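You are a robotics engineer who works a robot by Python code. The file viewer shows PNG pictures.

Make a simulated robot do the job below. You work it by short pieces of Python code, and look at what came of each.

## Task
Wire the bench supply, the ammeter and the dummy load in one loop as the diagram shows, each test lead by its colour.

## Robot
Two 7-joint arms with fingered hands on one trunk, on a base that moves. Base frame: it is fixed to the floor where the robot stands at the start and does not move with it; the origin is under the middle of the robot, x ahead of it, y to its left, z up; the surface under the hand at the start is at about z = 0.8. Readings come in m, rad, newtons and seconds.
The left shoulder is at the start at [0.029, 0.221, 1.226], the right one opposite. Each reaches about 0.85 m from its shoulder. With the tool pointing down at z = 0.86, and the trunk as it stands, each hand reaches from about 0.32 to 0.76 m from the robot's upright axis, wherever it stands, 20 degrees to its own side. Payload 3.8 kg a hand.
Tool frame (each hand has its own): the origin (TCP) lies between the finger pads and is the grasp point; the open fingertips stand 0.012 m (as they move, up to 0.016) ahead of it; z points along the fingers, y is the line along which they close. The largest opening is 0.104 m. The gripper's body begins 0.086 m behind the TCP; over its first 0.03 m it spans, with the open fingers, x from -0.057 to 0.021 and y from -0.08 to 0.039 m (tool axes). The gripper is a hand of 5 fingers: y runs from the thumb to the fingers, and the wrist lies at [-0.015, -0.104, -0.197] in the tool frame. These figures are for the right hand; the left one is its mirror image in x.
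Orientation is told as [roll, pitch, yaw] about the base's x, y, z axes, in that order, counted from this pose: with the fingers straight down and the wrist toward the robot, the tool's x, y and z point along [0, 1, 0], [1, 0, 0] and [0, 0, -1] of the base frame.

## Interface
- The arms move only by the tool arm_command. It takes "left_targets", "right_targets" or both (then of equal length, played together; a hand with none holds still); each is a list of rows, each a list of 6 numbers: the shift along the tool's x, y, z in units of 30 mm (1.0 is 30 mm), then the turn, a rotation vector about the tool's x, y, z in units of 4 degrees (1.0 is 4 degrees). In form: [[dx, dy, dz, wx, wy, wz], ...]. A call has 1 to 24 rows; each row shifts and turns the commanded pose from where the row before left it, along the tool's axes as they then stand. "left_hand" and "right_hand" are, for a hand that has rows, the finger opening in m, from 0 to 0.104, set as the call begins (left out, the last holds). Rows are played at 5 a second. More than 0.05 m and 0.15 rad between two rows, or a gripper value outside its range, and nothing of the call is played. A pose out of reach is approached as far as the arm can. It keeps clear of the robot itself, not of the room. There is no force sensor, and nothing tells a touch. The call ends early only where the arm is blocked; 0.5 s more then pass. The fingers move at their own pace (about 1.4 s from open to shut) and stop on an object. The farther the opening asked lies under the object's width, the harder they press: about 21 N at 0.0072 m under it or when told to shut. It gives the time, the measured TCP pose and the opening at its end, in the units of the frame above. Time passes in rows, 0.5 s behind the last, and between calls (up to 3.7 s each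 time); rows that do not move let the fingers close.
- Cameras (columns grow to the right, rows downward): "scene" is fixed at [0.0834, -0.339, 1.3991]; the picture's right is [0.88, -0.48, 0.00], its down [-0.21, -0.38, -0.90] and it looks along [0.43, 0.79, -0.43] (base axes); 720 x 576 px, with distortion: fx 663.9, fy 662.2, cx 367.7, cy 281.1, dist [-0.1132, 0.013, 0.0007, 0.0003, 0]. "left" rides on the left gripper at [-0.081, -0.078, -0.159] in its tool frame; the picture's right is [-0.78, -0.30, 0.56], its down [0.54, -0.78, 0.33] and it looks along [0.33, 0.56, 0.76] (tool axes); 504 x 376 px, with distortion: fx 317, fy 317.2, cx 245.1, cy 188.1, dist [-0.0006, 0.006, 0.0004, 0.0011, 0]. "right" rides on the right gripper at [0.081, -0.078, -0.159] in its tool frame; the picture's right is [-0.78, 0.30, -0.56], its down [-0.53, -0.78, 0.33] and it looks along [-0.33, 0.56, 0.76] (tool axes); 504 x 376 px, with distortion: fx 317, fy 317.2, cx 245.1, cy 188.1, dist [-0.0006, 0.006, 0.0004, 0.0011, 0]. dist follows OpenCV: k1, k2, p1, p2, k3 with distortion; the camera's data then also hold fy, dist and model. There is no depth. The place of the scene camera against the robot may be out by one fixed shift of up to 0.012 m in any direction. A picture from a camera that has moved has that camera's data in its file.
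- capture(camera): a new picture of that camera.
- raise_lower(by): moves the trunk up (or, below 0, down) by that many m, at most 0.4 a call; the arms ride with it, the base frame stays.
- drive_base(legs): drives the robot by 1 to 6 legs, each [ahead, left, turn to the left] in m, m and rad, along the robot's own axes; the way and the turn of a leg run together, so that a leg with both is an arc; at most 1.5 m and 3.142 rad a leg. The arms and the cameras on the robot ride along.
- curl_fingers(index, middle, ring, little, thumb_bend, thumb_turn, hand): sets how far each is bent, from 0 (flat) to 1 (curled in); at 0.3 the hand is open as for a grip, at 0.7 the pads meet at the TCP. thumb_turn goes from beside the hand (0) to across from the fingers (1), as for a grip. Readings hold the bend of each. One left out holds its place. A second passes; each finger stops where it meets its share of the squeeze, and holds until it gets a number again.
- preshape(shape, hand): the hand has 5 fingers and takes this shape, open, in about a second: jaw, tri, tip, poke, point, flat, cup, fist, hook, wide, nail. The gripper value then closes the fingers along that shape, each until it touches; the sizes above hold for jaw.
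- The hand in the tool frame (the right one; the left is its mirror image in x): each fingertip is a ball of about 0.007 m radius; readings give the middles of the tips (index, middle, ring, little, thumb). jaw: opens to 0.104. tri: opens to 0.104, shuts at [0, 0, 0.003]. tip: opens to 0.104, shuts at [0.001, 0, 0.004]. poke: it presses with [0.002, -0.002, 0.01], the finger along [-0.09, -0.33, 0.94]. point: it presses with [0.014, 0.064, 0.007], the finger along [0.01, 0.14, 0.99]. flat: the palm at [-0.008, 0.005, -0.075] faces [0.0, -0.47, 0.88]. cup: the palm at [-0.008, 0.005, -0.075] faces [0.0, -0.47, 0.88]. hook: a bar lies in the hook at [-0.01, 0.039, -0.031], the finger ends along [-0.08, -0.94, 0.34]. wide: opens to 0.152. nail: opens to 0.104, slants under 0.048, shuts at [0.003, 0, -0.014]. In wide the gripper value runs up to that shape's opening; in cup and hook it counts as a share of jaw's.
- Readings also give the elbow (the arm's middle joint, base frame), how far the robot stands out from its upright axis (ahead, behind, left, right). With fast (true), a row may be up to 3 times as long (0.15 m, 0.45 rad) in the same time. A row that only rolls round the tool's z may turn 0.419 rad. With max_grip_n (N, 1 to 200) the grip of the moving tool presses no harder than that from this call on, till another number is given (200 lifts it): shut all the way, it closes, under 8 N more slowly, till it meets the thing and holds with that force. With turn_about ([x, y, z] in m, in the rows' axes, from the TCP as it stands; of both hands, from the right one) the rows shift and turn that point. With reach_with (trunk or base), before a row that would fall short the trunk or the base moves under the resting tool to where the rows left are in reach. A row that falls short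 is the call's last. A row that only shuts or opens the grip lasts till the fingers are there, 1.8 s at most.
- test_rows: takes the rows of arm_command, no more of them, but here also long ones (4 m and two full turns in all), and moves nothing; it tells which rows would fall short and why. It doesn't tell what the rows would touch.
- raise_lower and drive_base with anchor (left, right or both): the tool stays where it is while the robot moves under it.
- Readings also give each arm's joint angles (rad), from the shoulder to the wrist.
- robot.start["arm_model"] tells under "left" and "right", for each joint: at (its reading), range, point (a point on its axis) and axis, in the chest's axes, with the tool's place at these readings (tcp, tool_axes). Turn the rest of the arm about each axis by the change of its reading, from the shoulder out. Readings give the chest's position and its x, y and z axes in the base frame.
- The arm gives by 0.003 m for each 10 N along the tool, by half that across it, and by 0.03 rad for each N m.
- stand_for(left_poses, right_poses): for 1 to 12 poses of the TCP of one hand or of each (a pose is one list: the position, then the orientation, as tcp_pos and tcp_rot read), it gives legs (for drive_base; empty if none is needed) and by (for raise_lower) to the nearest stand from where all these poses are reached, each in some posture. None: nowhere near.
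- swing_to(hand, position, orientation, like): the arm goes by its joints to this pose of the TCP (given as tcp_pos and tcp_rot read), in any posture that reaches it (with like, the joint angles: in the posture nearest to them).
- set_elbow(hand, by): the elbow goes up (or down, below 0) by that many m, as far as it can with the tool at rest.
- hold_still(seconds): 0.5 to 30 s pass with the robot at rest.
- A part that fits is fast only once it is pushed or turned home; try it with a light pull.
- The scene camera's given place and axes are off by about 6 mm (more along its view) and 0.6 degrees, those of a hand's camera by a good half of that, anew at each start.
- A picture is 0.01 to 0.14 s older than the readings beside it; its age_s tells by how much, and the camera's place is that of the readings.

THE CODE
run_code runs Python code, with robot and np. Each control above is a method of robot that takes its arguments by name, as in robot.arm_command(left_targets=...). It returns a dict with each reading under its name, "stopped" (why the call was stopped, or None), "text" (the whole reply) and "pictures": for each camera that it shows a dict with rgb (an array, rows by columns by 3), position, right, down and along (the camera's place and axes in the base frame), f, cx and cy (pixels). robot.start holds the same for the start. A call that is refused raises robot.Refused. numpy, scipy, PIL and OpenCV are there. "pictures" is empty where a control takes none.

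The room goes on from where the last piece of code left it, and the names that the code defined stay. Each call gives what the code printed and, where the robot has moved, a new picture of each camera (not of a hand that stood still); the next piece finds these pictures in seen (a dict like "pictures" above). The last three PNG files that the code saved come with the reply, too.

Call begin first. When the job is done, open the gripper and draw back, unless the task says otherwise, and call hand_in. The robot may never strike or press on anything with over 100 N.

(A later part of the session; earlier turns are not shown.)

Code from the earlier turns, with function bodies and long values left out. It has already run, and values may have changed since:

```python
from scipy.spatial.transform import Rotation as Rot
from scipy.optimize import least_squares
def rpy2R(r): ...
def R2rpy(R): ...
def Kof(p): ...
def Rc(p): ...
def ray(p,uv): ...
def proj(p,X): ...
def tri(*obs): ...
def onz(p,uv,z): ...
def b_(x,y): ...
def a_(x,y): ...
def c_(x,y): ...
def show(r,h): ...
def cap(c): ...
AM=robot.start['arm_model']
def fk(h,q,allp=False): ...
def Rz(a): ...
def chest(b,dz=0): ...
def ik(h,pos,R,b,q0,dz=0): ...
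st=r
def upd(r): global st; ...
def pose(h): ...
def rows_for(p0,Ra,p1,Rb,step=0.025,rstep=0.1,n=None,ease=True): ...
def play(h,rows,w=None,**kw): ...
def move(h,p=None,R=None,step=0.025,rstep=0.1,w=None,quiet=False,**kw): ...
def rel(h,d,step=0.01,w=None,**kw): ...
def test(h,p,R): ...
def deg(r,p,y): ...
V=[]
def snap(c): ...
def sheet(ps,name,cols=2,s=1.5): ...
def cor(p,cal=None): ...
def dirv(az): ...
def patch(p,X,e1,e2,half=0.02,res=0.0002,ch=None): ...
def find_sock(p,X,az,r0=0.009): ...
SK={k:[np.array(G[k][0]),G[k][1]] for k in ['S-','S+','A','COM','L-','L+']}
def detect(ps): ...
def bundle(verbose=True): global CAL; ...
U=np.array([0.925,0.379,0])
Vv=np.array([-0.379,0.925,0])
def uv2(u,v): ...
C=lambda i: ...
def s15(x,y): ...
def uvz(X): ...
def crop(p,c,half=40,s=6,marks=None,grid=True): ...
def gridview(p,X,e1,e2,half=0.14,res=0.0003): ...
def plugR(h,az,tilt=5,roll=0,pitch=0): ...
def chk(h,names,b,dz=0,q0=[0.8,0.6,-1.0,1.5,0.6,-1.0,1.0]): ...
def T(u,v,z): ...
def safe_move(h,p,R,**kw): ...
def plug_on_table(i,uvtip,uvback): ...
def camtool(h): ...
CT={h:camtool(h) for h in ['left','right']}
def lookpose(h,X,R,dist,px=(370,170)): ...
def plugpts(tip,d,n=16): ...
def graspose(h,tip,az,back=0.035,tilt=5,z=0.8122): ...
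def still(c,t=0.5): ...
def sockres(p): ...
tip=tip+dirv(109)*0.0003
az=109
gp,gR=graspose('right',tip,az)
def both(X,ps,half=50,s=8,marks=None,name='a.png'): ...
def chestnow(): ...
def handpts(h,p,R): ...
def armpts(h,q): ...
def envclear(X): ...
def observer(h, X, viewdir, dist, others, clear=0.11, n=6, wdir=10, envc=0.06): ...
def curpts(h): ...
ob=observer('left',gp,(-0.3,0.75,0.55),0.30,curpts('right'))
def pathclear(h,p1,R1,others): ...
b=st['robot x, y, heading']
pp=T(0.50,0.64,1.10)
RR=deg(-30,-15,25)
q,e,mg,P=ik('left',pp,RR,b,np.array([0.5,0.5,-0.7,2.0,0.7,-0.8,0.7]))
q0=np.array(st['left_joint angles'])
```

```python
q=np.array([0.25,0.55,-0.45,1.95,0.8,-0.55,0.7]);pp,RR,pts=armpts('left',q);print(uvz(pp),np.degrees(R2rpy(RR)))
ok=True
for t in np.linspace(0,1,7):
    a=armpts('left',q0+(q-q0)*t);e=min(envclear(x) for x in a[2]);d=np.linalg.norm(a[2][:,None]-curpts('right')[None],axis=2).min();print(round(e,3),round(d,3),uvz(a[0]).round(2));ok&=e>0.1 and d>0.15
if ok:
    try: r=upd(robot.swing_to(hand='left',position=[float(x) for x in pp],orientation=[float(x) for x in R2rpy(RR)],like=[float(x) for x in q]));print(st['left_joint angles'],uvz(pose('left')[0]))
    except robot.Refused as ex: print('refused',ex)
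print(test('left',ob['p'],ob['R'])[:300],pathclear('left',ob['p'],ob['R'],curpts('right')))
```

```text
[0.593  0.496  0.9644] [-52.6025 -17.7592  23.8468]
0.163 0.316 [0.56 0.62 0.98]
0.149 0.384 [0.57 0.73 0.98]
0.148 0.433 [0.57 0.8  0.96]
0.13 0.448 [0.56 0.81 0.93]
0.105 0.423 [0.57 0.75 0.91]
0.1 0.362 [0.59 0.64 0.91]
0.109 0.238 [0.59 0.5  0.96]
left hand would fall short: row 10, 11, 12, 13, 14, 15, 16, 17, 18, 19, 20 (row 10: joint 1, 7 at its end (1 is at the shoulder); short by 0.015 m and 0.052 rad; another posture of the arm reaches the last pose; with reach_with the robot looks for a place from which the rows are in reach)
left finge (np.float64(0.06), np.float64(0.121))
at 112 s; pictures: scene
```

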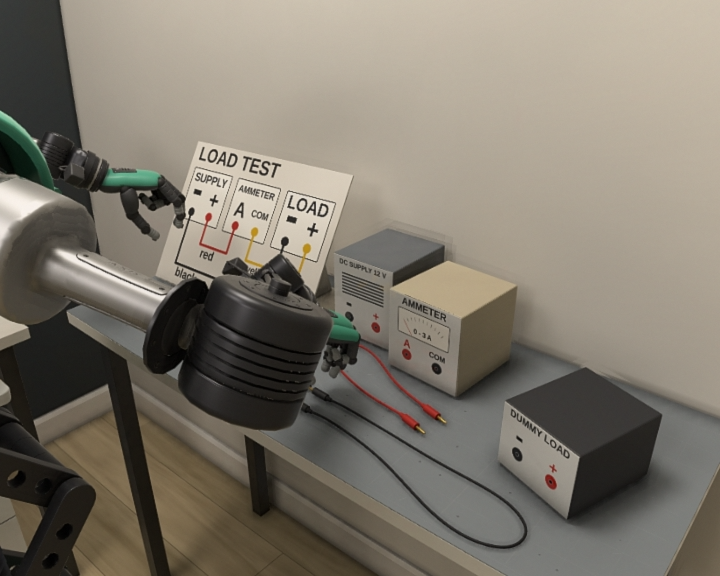

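```python
safe_move('left',T(0.47,0.72,0.96),deg(-5,-10,15))
q0=np.array(st['left_joint angles'])
pp=T(0.46,0.60,0.96);RR=deg(-45,-5,25)
q,e,mg,P=ik('left',pp,RR,b,np.array([0.25,0.55,-0.45,1.95,0.8,-0.55,0.7]));print(q,e,mg,uvz(P[3]),uvz(P[5]))
ok=True
for t in np.linspace(0,1,7):
    a=armpts('left',q0+(q-q0)*t);e=min(envclear(x) for x in a[2]);d=np.linalg.norm(a[2][:,None]-curpts('right')[None],axis=2).min();print(round(e,3),round(d,3),uvz(a[0]).round(2));ok&=e>0.1 and d>0.15
if ok:
    try: r=upd(robot.swing_to(hand='left',position=[float(x) for x in pp],orientation=[float(x) for x in R2rpy(RR)],like=[float(x) for x in q]));print(st['left_joint angles'],uvz(pose('left')[0]))
    except robot.Refused as ex: print('refused',ex)
print(test('left',ob['p'],ob['R'])[:300],pathclear('left',ob['p'],ob['R'],curpts('right')))
```

```text
left at [0.1613 0.845  0.9589] [ -4.9 -10.2  14.7] err 0.0015 0.007 w 0.0302 q [-0.819, 1.316, 0.592, 2.473, 0.712, -0.813, 0.843]
[-0.0804  1.4928 -0.405   2.406   0.3939 -0.3224  1.7574] 6.148314305947894e-05 0.10731783345448598 [0.1264 0.9718 1.1886] [0.3375 0.744  1.0793]
0.155 0.385 [0.47 0.72 0.96]
0.154 0.376 [0.48 0.69 0.96]
0.153 0.363 [0.48 0.67 0.96]
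0.152 0.341 [0.48 0.64 0.96]
0.151 0.322 [0.47 0.62 0.96]
0.15 0.307 [0.47 0.61 0.95]
0.148 0.297 [0.46 0.6  0.95]
[-0.113, 1.511, -0.351, 2.416, 0.415, -0.326, 1.758] [0.4599 0.5998 0.9594]
every row is in reach
left fingertips at the last pose, as now bent (base frame): [[0.403, 0.543, 0.872], [0.401, 0.549, 0.855], [0.347, 0.589, 0.858], [0.342, 0.598, 0.85], [0.362, 0.526, 0.86]] (np.float64(0.06), np.float64(0.12))
at 116 s; pictures: scene, left
```

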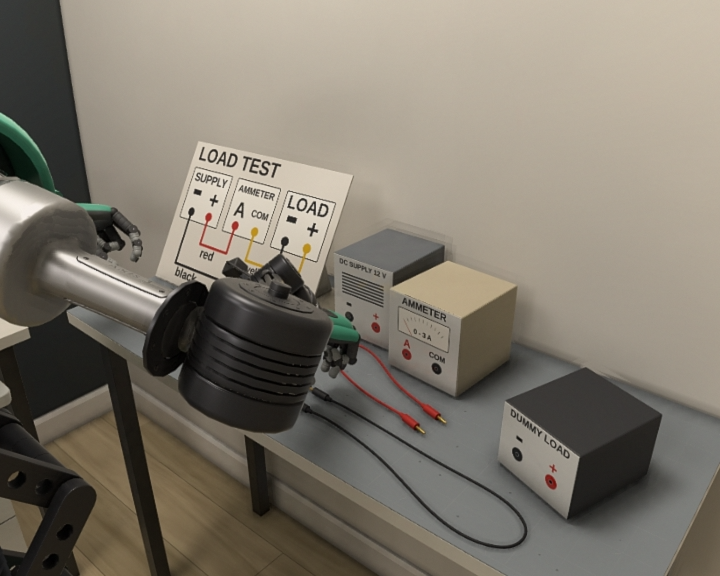

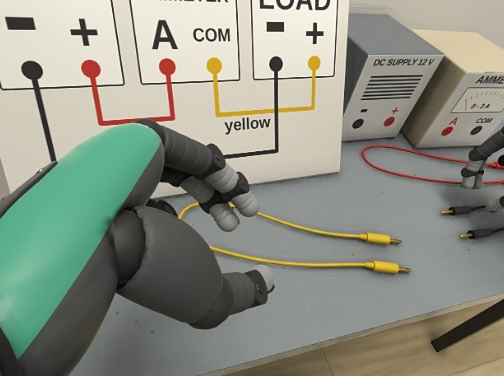

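```python
safe_move('left',ob['p']+[0,0,0.02]+Vv*0.02,ob['R'])
print(st['left_joint angles'],uvz(np.array(st['left_elbow'])))
move('right',gp+[0,0,0.004],gR,step=0.008)
pl=still('left');pr=snap('right');print(pose('right')[0],st['right_fingertips']);sockres(pl);sockres(pr)
def tips(h): 
    p,R=pose(h);return p+np.array(st[h+'_fingertips'])@R.T
print(tips('right')[[0,1,4]])
both(gp+dirv(az)*0.008,[pl,pr],marks=np.vstack([plugpts(tip,dirv(az)),tips('right')[[0,1,4]]]))
```

```text
left at [0.3738 0.5575 0.8839] [-70.   -5.2  28.1] err 0.0024 0.007 w 0.0302 q [0.295, 0.398, -0.815, 1.689, 0.382, -0.208, 1.339]
[0.295, 0.398, -0.815, 1.689, 0.382, -0.208, 1.339] [0.1898 0.774  0.9587]
right at [0.4167 0.4237 0.8161] [ 4.9 -0.1 19. ] err 0.0014 0.002 w 0.0239 q [0.881, 1.138, -1.361, 1.97, 0.466, -0.878, 1.283]
[0.4165 0.4238 0.8157] [[0.0092, 0.0191, 0.0043], [-0.0087, 0.0187, 0.005], [-0.0248, -0.0081, -0.0553], [-0.0353, -0.0076, -0.0614], [-0.0001, -0.0204, 0.0029]]
left S+ [0.33 1.74]
left A [0.77 1.6 ]
left COM [0.83 1.48]
right S+ [-1.49 -0.95]
right A [-0.99 -0.72]
[[0.4315 0.439  0.8122]
 [0.4369 0.4221 0.81  ]
 [0.3972 0.4173 0.8128]]
at 121 s; pictures: scene, right, left, a.png
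```

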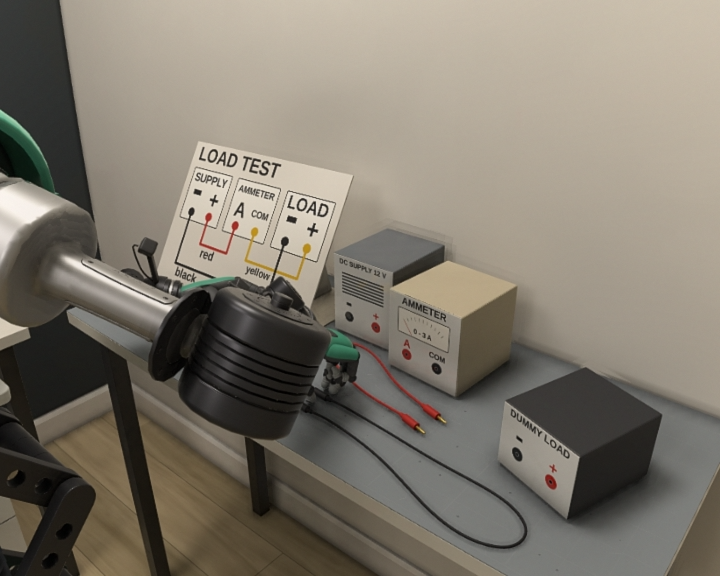

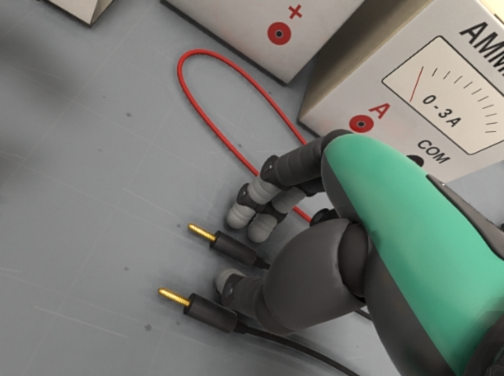

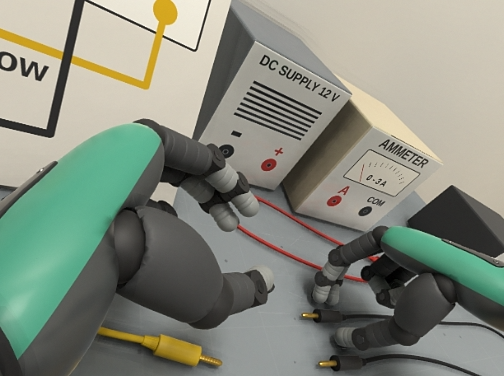

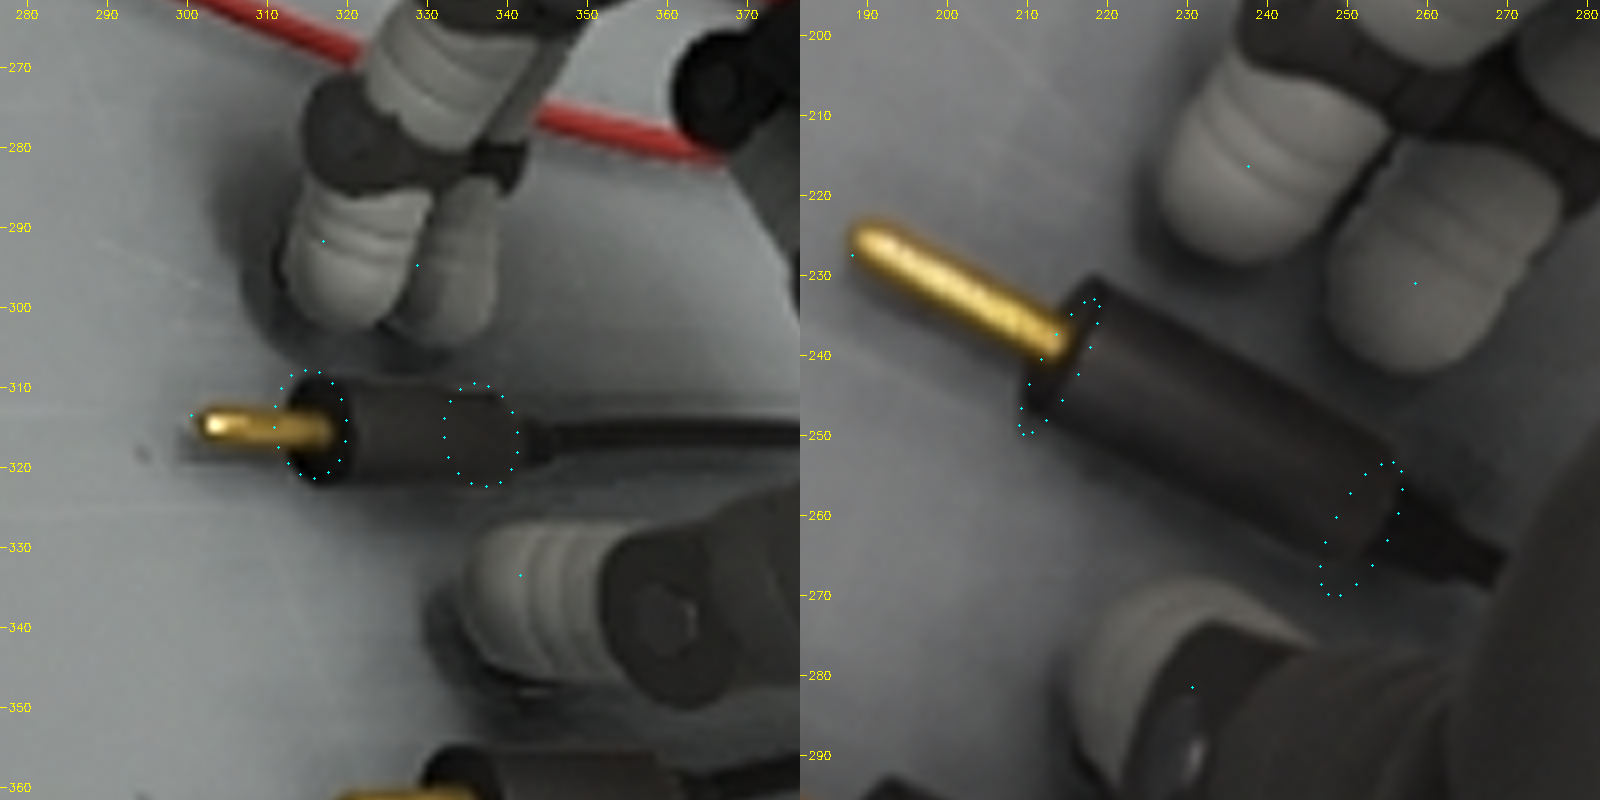

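```python
def intool(h,X): p,R=pose(h);return (np.array(X)-p)@R
t1,a1,L=plug_on_table(pr['id'],(188,224.7),(213.6,238.8));print(intool('right',t1),a1,L)
g2,_=graspose('right',t1,az);d=g2-pose('right')[0];print(d)
rel('right',[d[0],d[1],-0.004],step=0.002)
pl=still('left');pr=snap('right');print(pose('right')[0],st['right_fingertips'])
both(gp+dirv(az)*0.008,[pl,pr])
```

```text
[0.0337 0.001  0.0129] 108.46012353605785 0.01798122107596975
[ 0.0012 -0.0003 -0.0035]
right moved [ 0.     -0.0003 -0.0031] asked [ 0.0012 -0.0003 -0.004 ] w 0.024
[0.4163 0.4235 0.8123] [[0.0092, 0.0191, 0.0043], [-0.009, 0.0191, 0.0032], [-0.0248, -0.0081, -0.0553], [-0.0353, -0.0076, -0.0614], [-0.0001, -0.0204, 0.0029]]
at 122 s; pictures: scene, right, a.png
```

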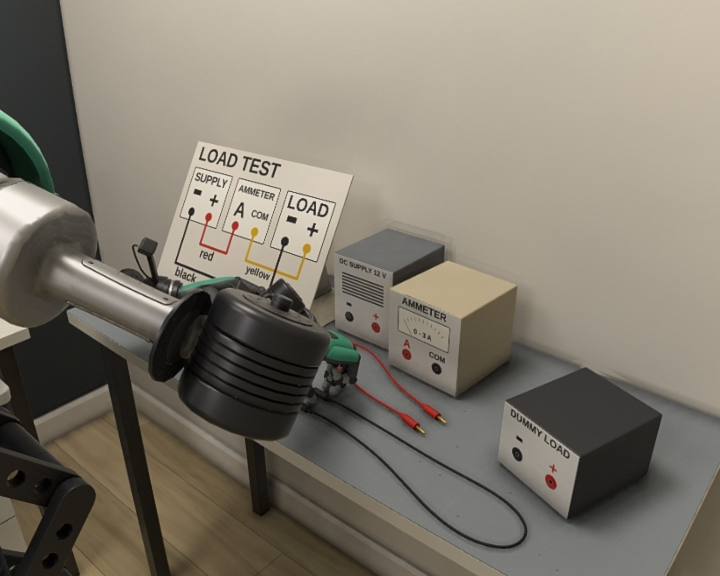

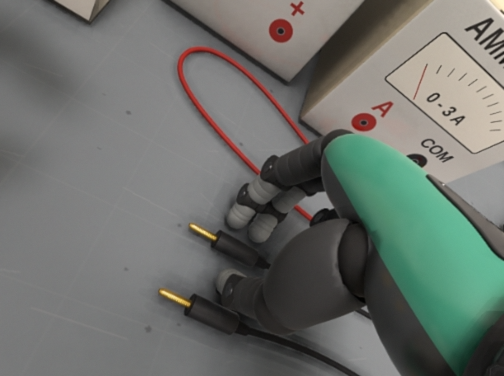

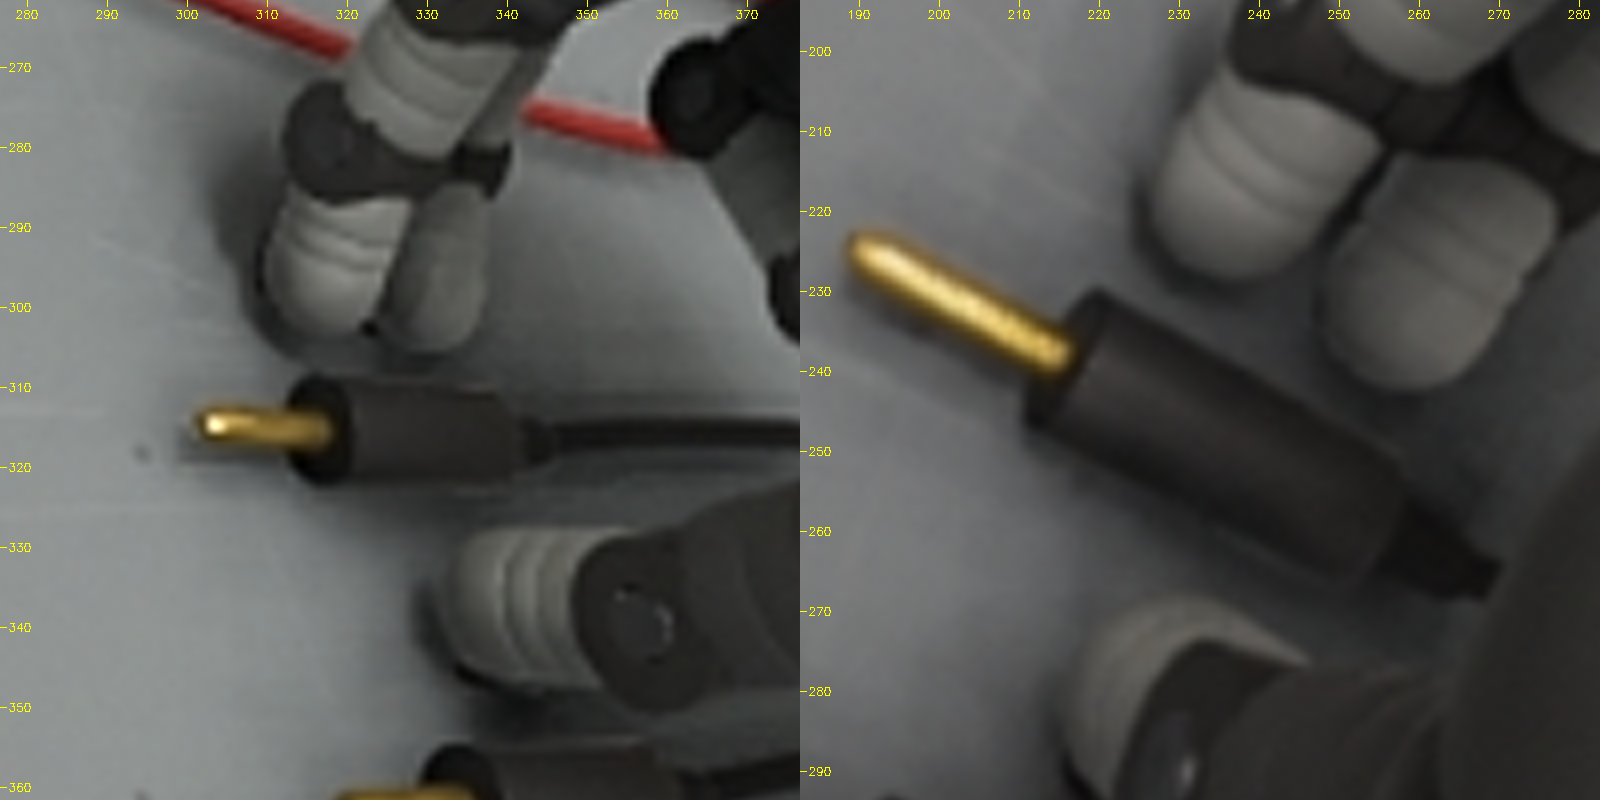

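```python
play('right',[[0]*6]*6,0.0,max_grip_n=14)
pl=still('left');pr=snap('right');show(st,'right')
c1=[crop(p,proj(cor(p),gp+dirv(az)*0.008),45,8) for p in (pl,pr)]
rel('right',[0,0,0.016],step=0.004)
pl=still('left');pr=snap('right');show(st,'right')
sheet(c1+[crop(p,proj(cor(p),gp+[0,0,0.016]+dirv(az)*0.008),45,8) for p in (pl,pr)],'a.png',2,1)
```

```text
124.9 None right [0.4161, 0.4235, 0.8122] [0.086, -0.001, 0.331] 0.009 tri [0.67, 0.67, 1.0, 1.0, 0.67, 1.0]
   tips [[0.0092, 0.0113, 0.0044], [-0.0092, 0.0109, 0.0032], [-0.0246, -0.0057, -0.065], [-0.037, -0.0058, -0.0715], [-0.0003, -0.0094, 0.0018]]
right moved [ 0.0013 -0.0007  0.0164] asked [0.    0.    0.016] w 0.0089
126.9 None right [0.4174, 0.4228, 0.8287] [0.086, -0.001, 0.331] 0.009 tri [0.68, 0.68, 1.0, 1.0, 0.67, 1.0]
   tips [[0.0092, 0.0113, 0.0044], [-0.0092, 0.0109, 0.0032], [-0.0246, -0.0044, -0.0649], [-0.037, -0.0058, -0.0715], [0.0002, -0.0106, 0.0022]]
at 127 s; pictures: scene, right, a.png
```

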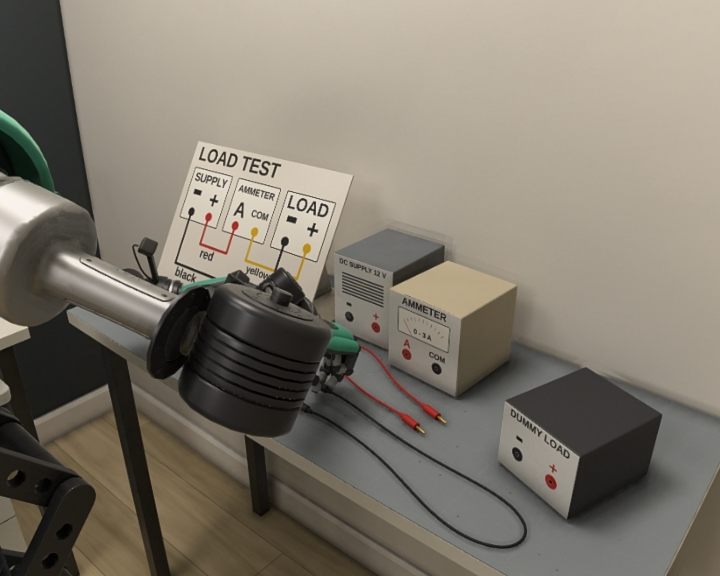

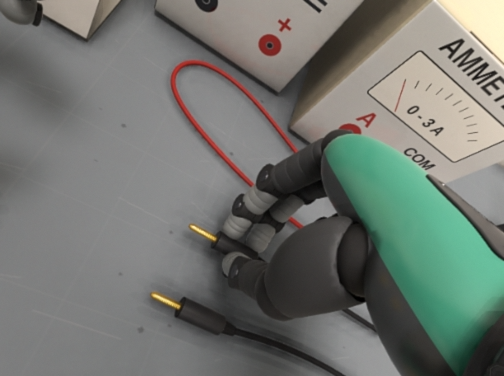

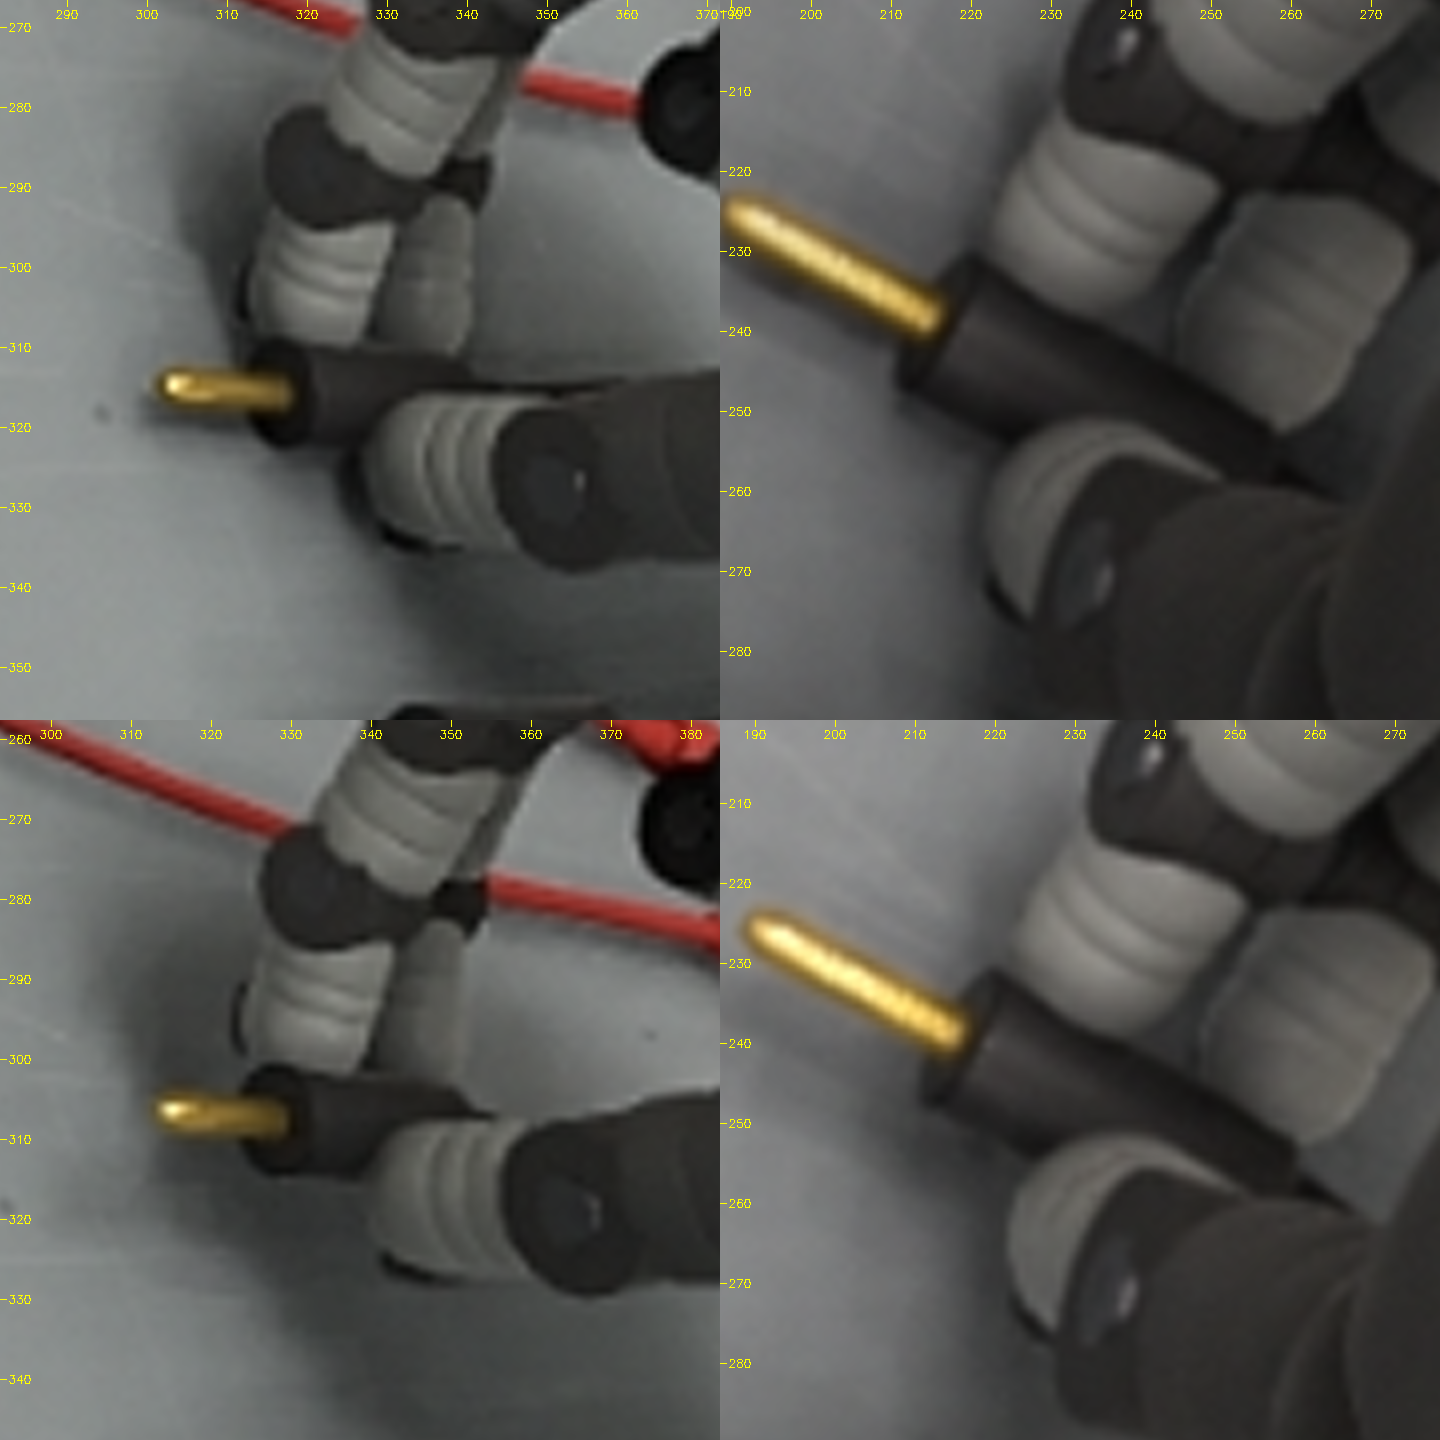

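```python
from scipy.ndimage import binary_fill_holes,label as ndlabel
def find_pin(p,tipX,d,s=6,half=34,dbg=False):
    q=cor(p) if 'fixed' not in p else p
    a,b_=proj(q,tipX),proj(q,np.array(tipX)-0.018*np.array(d));c=(a+b_)/2
    im=crop(p,c,half,s,grid=False).astype(np.float32);x0,y0=int(round(c[0]))-half,int(round(c[1]))-half
    R,G_,B=im[...,0],im[...,1],im[...,2]
    m=((G_-B>0.22*G_+6)&(R-B>30)&(G_>0.58*R))|((R>235)&(G_>215))
    m=binary_fill_holes(m);lab,n=ndlabel(m)
    if n==0: return None
    cen=np.array([half*s,half*s]);best=None
    for k in range(1,n+1):
        yy,xx=np.nonzero(lab==k)
        if len(xx)<60: continue
        dd=np.hypot(xx.mean()-cen[0],yy.mean()-cen[1])
        if best is None or dd<best[0]: best=(dd,xx,yy)
    if best is None: return None
    P=(np.c_[best[1],best[2]]-(s-1)/2)/s+[x0,y0];mu=P.mean(0);w,v=np.linalg.eigh(np.cov(P.T));ax=v[:,1]
    if ax@(a-b_)<0: ax=-ax
    t=(P-mu)@ax;lo,hi=np.percentile(t,0.3),np.percentile(t,99.8)
    return dict(tip=mu+ax*hi,base=mu+ax*lo,mid=mu,ax=ax,w=np.sqrt(12*w[0]))
TIPT={'right':np.array([0.0345,0.001,0.0095])};DIRT={'right':np.array([np.cos(np.radians(5)),0,np.sin(np.radians(5))])}
def tipnow(h): p,R=pose(h);return p+R@TIPT[h],R@DIRT[h]
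f0=find_pin(pr,*tipnow('right'));print(f0,proj(cor(pr),tipnow('right')[0]));print(find_pin(pl,*tipnow('right')))
def inspose(h,k,gap,roll=0,tilt=5):
    X,az=SK[k];R=plugR(h,az,tilt,roll)
    d=R@DIRT[h];ax=np.cross(d,dirv(az));R=Rot.from_rotvec(ax).as_matrix()@R
    return X-dirv(az)*gap-R@TIPT[h],R
rel('right',[0,0,0.05],step=0.012)
p1,R1=inspose('right','L-',0.04,roll=12);print(uvz(p1),test('right',p1+[0,0,0.04],R1)[:100])
mid=T(0.53,0.12,0.90)
safe_move('right',mid,plugR('right',45,5,5),step=0.015,rstep=0.08)
safe_move('right',p1+[0,0,0.035],R1,step=0.015,rstep=0.08)
pr=still('right');print(find_pin(pr,*tipnow('right')))
```

```text
{'tip': array([189.0496, 224.8559]), 'base': array([216.4937, 239.8051]), 'mid': array([203.1865, 232.5565]), 'ax': array([-0.8782, -0.4784]), 'w': np.float64(6.570631922575517)} [188.3389 222.809 ]
{'tip': array([312.6396, 306.2004]), 'base': array([329.103 , 307.6011]), 'mid': array([320.5771, 306.8757]), 'ax': array([-0.9964, -0.0848]), 'w': np.float64(4.9417594086503795)}
right moved [-0.0024  0.0013  0.05  ] asked [0.   0.   0.05] w 0.009
[ 0.5054 -0.0558  0.8467] every row is in reach
right fingertips at the last pose, as now bent (base frame): [[0.5, 0.13, 0.88
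right at [0.4469 0.3116 0.9002] [  4.8   4.9 -45.3] err 0.0022 0.007 w 0.0089 q [0.949, 1.206, -1.162, 2.014, 0.712, -1.611, 2.018]
right at [0.4901 0.139  0.8801] [  5.1  12.1 -86.5] err 0.0022 0.008 w 0.0089 q [0.955, 1.382, -1.164, 1.646, 1.026, -1.51, 2.265]
{'tip': array([188.6769, 225.2518]), 'base': array([215.7893, 240.0963]), 'mid': array([202.0671, 232.5832]), 'ax': array([-0.8771, -0.4802]), 'w': np.float64(6.472341967781656)}
at 135 s; pictures: scene, right
```

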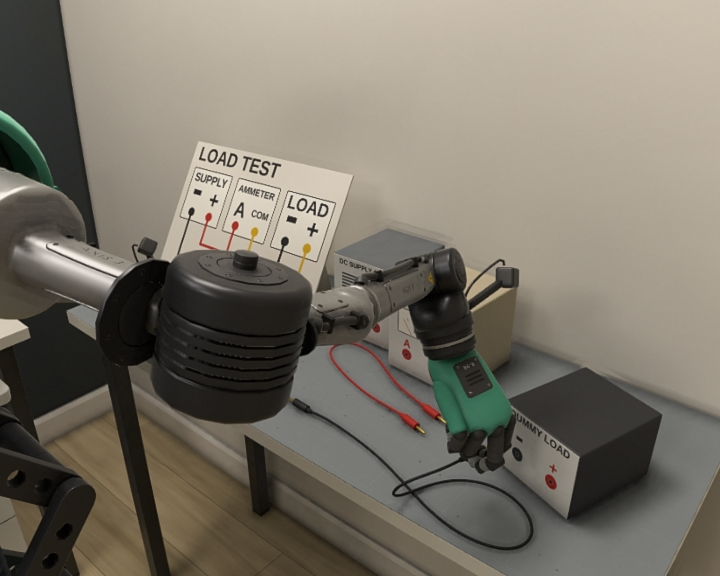

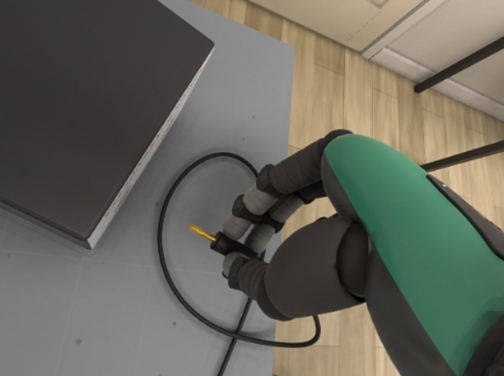

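```python
p1,R1=inspose('right','L-',0.014,roll=12)
move('right',p1,R1,step=0.01)
ob=observer('left',SK['L-'][0],(-0.27,0.96,0.42),0.27,curpts('right'))
print(test('left',ob['p'],ob['R'])[:300],pathclear('left',ob['p'],ob['R'],curpts('right')))
```

```text
right at [0.5148 0.1426 0.8472] [  4.6  12.  -87.3] err 0.0013 0.007 w 0.0093 q [0.946, 1.255, -1.173, 1.464, 0.983, -1.471, 2.227]
cost 5.15 tcp [0.613 0.118 0.913] rpy [ 15. -41. -39.] cam [0.439 0.191 0.957] D 0.326 px [451. 104.] env 0.059 oth 0.172 dir [-0.42  0.83  0.36] q [ 1.07 -0.32 -1.55  0.79 -0.61 -0.3   1.53]
every row is in reach
left fingertips at the last pose, as now bent (base frame): [[0.534, 0.323, 0.923], [0.542, 0.339, 0.926], [0.495, 0.378, 0.954], [0.495, 0.389, 0.96], [0.511, 0.352, 0.896]] (np.float64(0.054), np.float64(0.172))
at 136 s; pictures: scene, right
```

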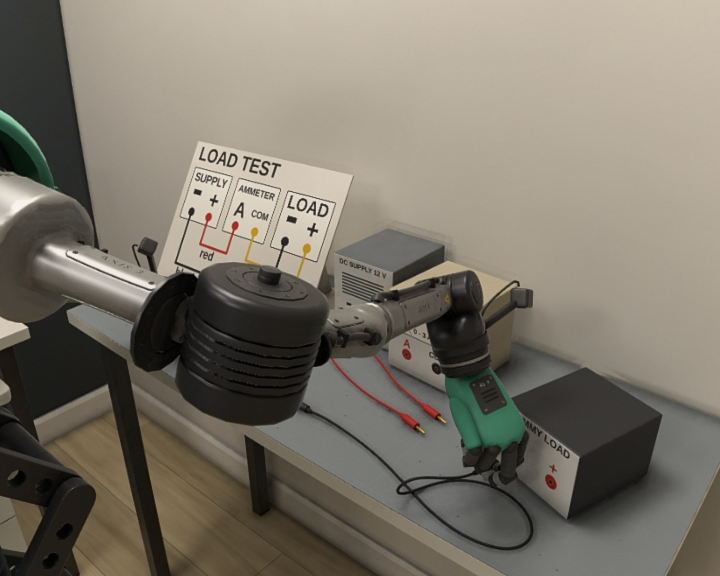

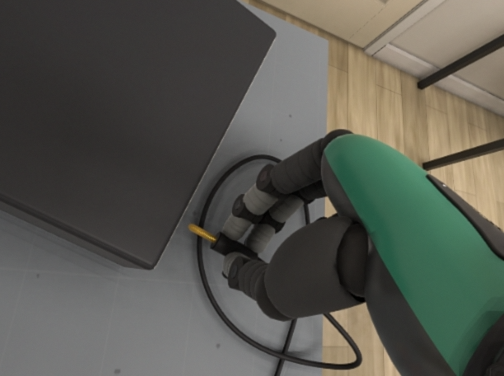

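```python
safe_move('left',ob['p']-U*0.012,ob['R'],step=0.015)
pl=still('left');pr=snap('right');sockres(pl);sockres(pr)
both(SK['L-'][0]-dirv(3)*0.015,[pl,pr],marks=np.vstack([plugpts(*tipnow('right')),SK['L-'][0]]))
```

```text
left at [0.512  0.3378 0.9133] [ 14.6 -41.  -39.1] err 0.0008 0.004 w 0.0302 q [0.986, -0.302, -1.436, 0.859, -0.574, -0.3, 1.316]
left COM [1.   0.66]
left L- [ 1.48 -0.16]
at 141 s; pictures: scene, left, a.png
```

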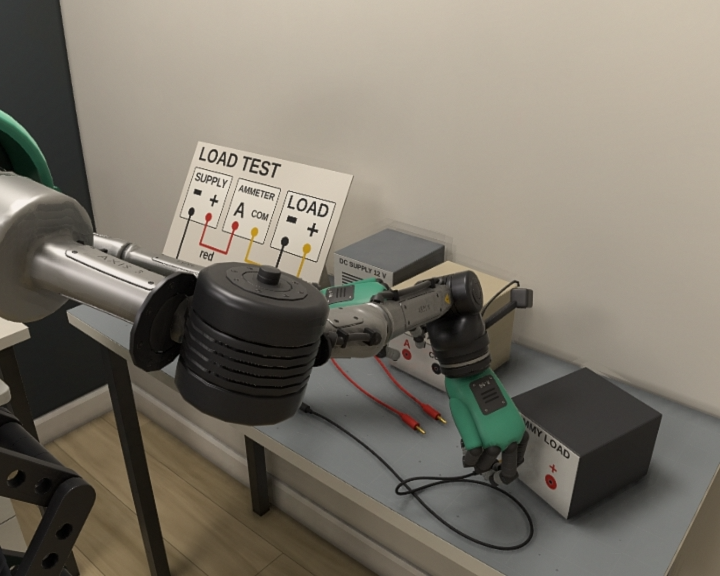

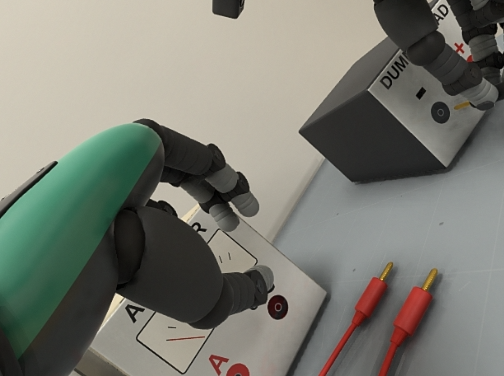

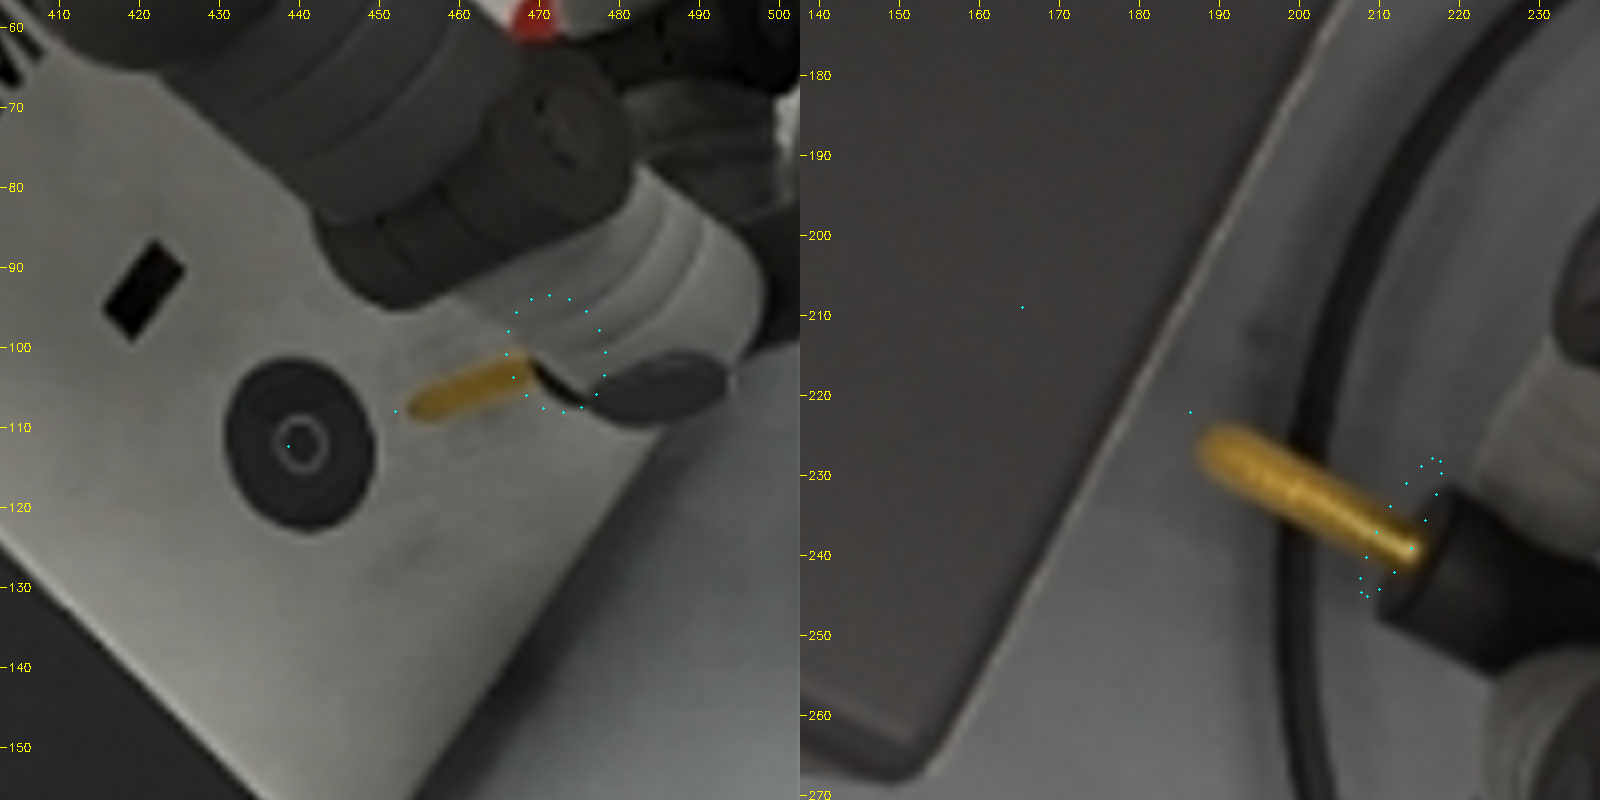

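```python
def shiftcam(q,dt,dr,piv):
    Rm=Rot.from_rotvec(dr).as_matrix();o=dict(q);o['position']=piv+Rm@(q['position']-piv)+dt
    for k in ('right','down','along'): o[k]=Rm@np.array(q[k])
    return o
def fixpic(p,extra=(),only=None,verbose=True):
    q=cor(p);obs=list(extra)
    for k,(X,az) in SK.items():
        if only is not None and k not in only: continue
        f=find_sock(p,X,az)
        if f is not None and f[3]<0.0005: obs.append((X,f[0]))
    piv=p.get('tcp',q['position'])
    if not obs: q['fixed']=0;return q
    def f(x): o=shiftcam(q,x[:3]*0.001,x[3:]*0.003,piv);return np.r_[np.concatenate([(proj(o,X)-uv)/0.15 for X,uv in obs]),x]
    s=least_squares(f,np.zeros(6));o=shiftcam(q,s.x[:3]*0.001,s.x[3:]*0.003,piv);o['fixed']=len(obs)
    if verbose: print('fix',p['cam'],len(obs),s.x.round(1),'res',np.abs(s.fun[:-6]).max().round(1))
    return o
def sockframe(k): X,az=SK[k];return X,np.array([dirv(az),dirv(az+90),[0,0,1.]])
def pinfit(qs,fs):
    X,e=tri(*[(q,f['tip']) for q,f in zip(qs,fs)])
    ns=[np.cross(ray(q,f['mid']+f['ax']*8)[1],ray(q,f['mid']-f['ax']*8)[1]) for q,f in zip(qs,fs)];ns=np.array([n/np.linalg.norm(n) for n in ns])
    d=np.linalg.svd(ns)[2][-1];return X,d,e
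def measure(h,k,qs,setit=False):
    t,d0=tipnow(h);fs=[find_pin(q,t,d0) for q in qs];X,d,e=pinfit(qs,fs);d*=np.sign(d@d0)
    S,F=sockframe(k);o=F@(X-S)*1000;dd=F@d
    print('tip mm (fwd,left,up)',o.round(2),'dir yaw %.1f pitch %.1f'%(np.degrees(np.arctan2(dd[1],dd[0])),np.degrees(np.arcsin(dd[2]))),'ray miss',(e*1000).round(2),'tool',intool(h,X),pose(h)[1].T@d)
    if setit: TIPT[h]=intool(h,X)
    return o/1000,dd,fs
ql=fixpic(pl);qr=fixpic(pr)
o,dd,fs=measure('right','L-',[ql,qr]);print(fs)
sheet([crop(V[pr['id']],(150,260),25,12),crop(pr,(272,35),25,12),crop(pl,(455,107),25,12,[fs[0]['tip'],fs[0]['mid'],proj(ql,SK['L-'][0])]),crop(pr,(200,232),25,12,[fs[1]['tip'],fs[1]['mid']])],'a.png',2,1)
```

```text
fix left 2 [ 0.9  0.1  0.5  0.2 -0.3  0.2] res 0.1
tip mm (fwd,left,up) [-15.88   2.32   0.67] dir yaw -0.6 pitch -0.7 ray miss [0.06 0.06] tool [ 0.0329 -0.0004  0.0091] [0.9958 0.0085 0.0907]
[{'tip': array([453.9592, 107.9099]), 'base': array([469.057 , 102.4496]), 'mid': array([461.7857, 105.0794]), 'ax': array([-0.9404,  0.3401]), 'w': np.float64(4.416390234313523)}, {'tip': array([188.0988, 225.3361]), 'base': array([215.3423, 240.2591]), 'mid': array([201.4754, 232.6633]), 'ax': array([-0.877 , -0.4804]), 'w': np.float64(7.222405685494876)}]
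at 141 s; pictures: a.png
```

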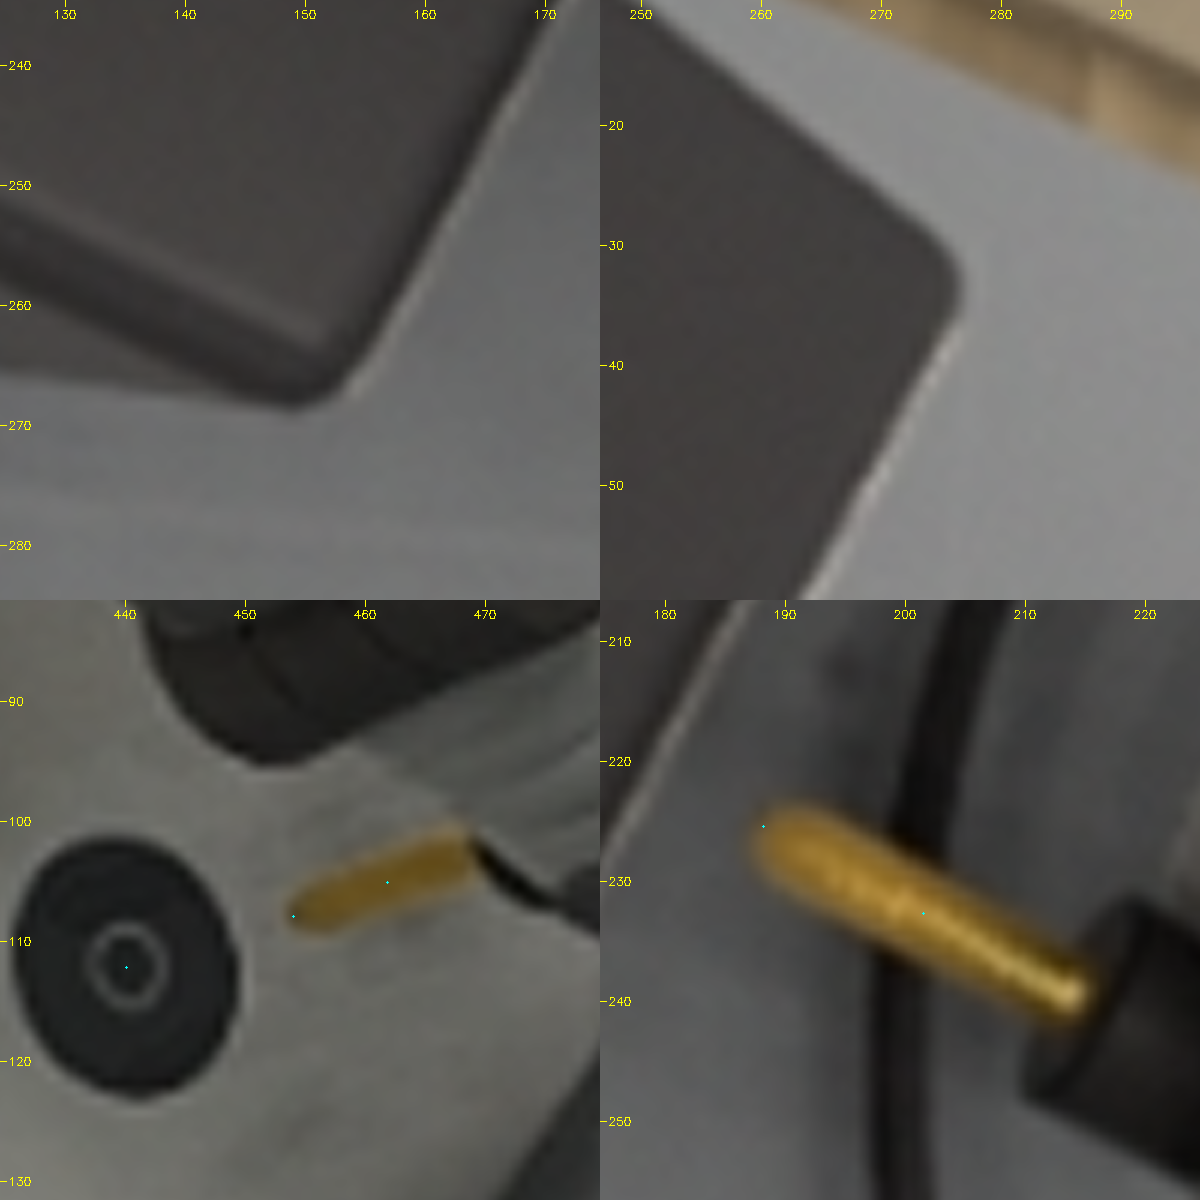

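```python
S,F=sockframe('L-')
for z in (0.900,0.902,0.904):
    a=F@(onz(qr,(152.3,270.2),z)-S)*1000;b_2=F@(onz(qr,(277.8,32.3),z)-S)*1000;print(z,a.round(1),b_2.round(1),'mid lateral err',((a[1]+b_2[1])/2+30).round(2),'width',(a[1]-b_2[1]).round(1))
for i in (27,10,14,28):
    q=fixpic(V[i]);
sheet([patch(fixpic(V[i],verbose=False),S-F[1]*0.03+[0,0,0.015],-F[1],-F[2],0.08,0.0002) for i in (27,10)],'a.png',2,1)
```

```text
0.9 [-0.9 35.5 59.8] [ -0.8 -96.2  59.8] mid lateral err -0.32 width 131.7
0.902 [-0.6 35.6 61.8] [ -0.5 -93.9  61.8] mid lateral err 0.84 width 129.5
0.904 [-0.3 35.7 63.8] [ -0.2 -91.7  63.8] mid lateral err 2.01 width 127.3
fix right 2 [ 0.7  0.5  0.6  0.3 -0.3 -0. ] res 0.1
fix left 2 [-0.3  0.2 -0.3  0.3  0.2 -0.1] res 0.1
fix right 2 [ 0.1 -0.3  0.  -0.5 -0.1 -0.1] res 0.1
fix right 1 [-0.2 -0.1 -0.1 -0.   0.   0. ] res 0.0
at 141 s; pictures: a.png
```

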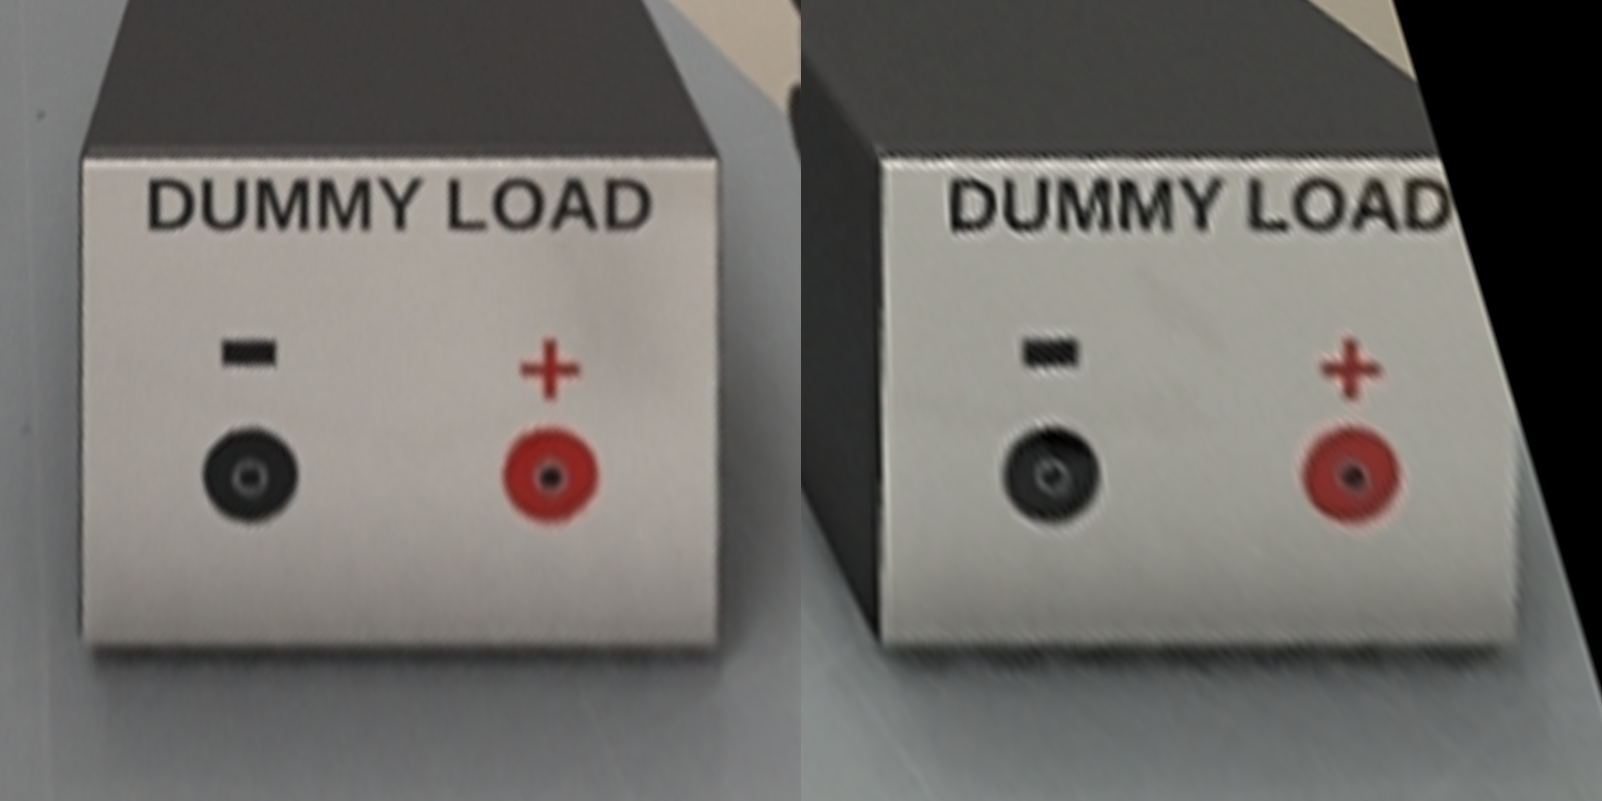

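```python
cornL=S+F[1]*0.0336+F[2]*0.0636;cornR=S-F[1]*0.0936+F[2]*0.0636
print(proj(qr,cornL),proj(qr,cornR))
qr2=fixpic(pr,extra=[(cornL,np.array([153.6,267.7])),(cornR,np.array([276.6,36.3]))])
o,dd,fs=measure('right','L-',[ql,qr2])
rel('right',F.T@(np.array([-0.003,0,0])-o),step=0.004)
pl=still('left');pr=snap('right');ql=fixpic(pl);t,d=tipnow('right');f=find_pin(ql,t,d);print(f)
def onplane(q,uv,k,g):
    S,F=sockframe(k);o,d=ray(q,uv);t=((S-F[0]*g-o)@F[0])/(d@F[0]);return (F@(o+t*d-S)*1000).round(2)
print(onplane(ql,f['tip'],'L-',0.003))
sheet([crop(pl,proj(ql,S),25,14,[proj(ql,S),f['tip']]),crop(pr,(200,232),50,7)],'a.png',2,1)
```

```text
[154.3359 264.28  ] [278.6108  29.8047]
fix right 2 [ 1.  -1.2  2.9 -0.5 -0.3  0.8] res 0.3
tip mm (fwd,left,up) [-15.23   0.95   0.28] dir yaw -0.5 pitch -0.6 ray miss [0.62 0.62] tool [0.0335 0.001  0.0092] [0.9959 0.0056 0.0898]
right moved [ 0.0116 -0.0003  0.0001] asked [ 0.0123 -0.0003 -0.0003] w 0.0093
fix left 2 [ 0.9  0.1  0.5  0.2 -0.3  0.2] res 0.1
{'tip': array([444.9689, 109.8651]), 'base': array([456.6444, 106.2677]), 'mid': array([451.1619, 107.957 ]), 'ax': array([-0.9557,  0.2945]), 'w': np.float64(3.746579332727852)}
[-3.   -2.18 -0.91]
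at 143 s; pictures: scene, right, a.png
```

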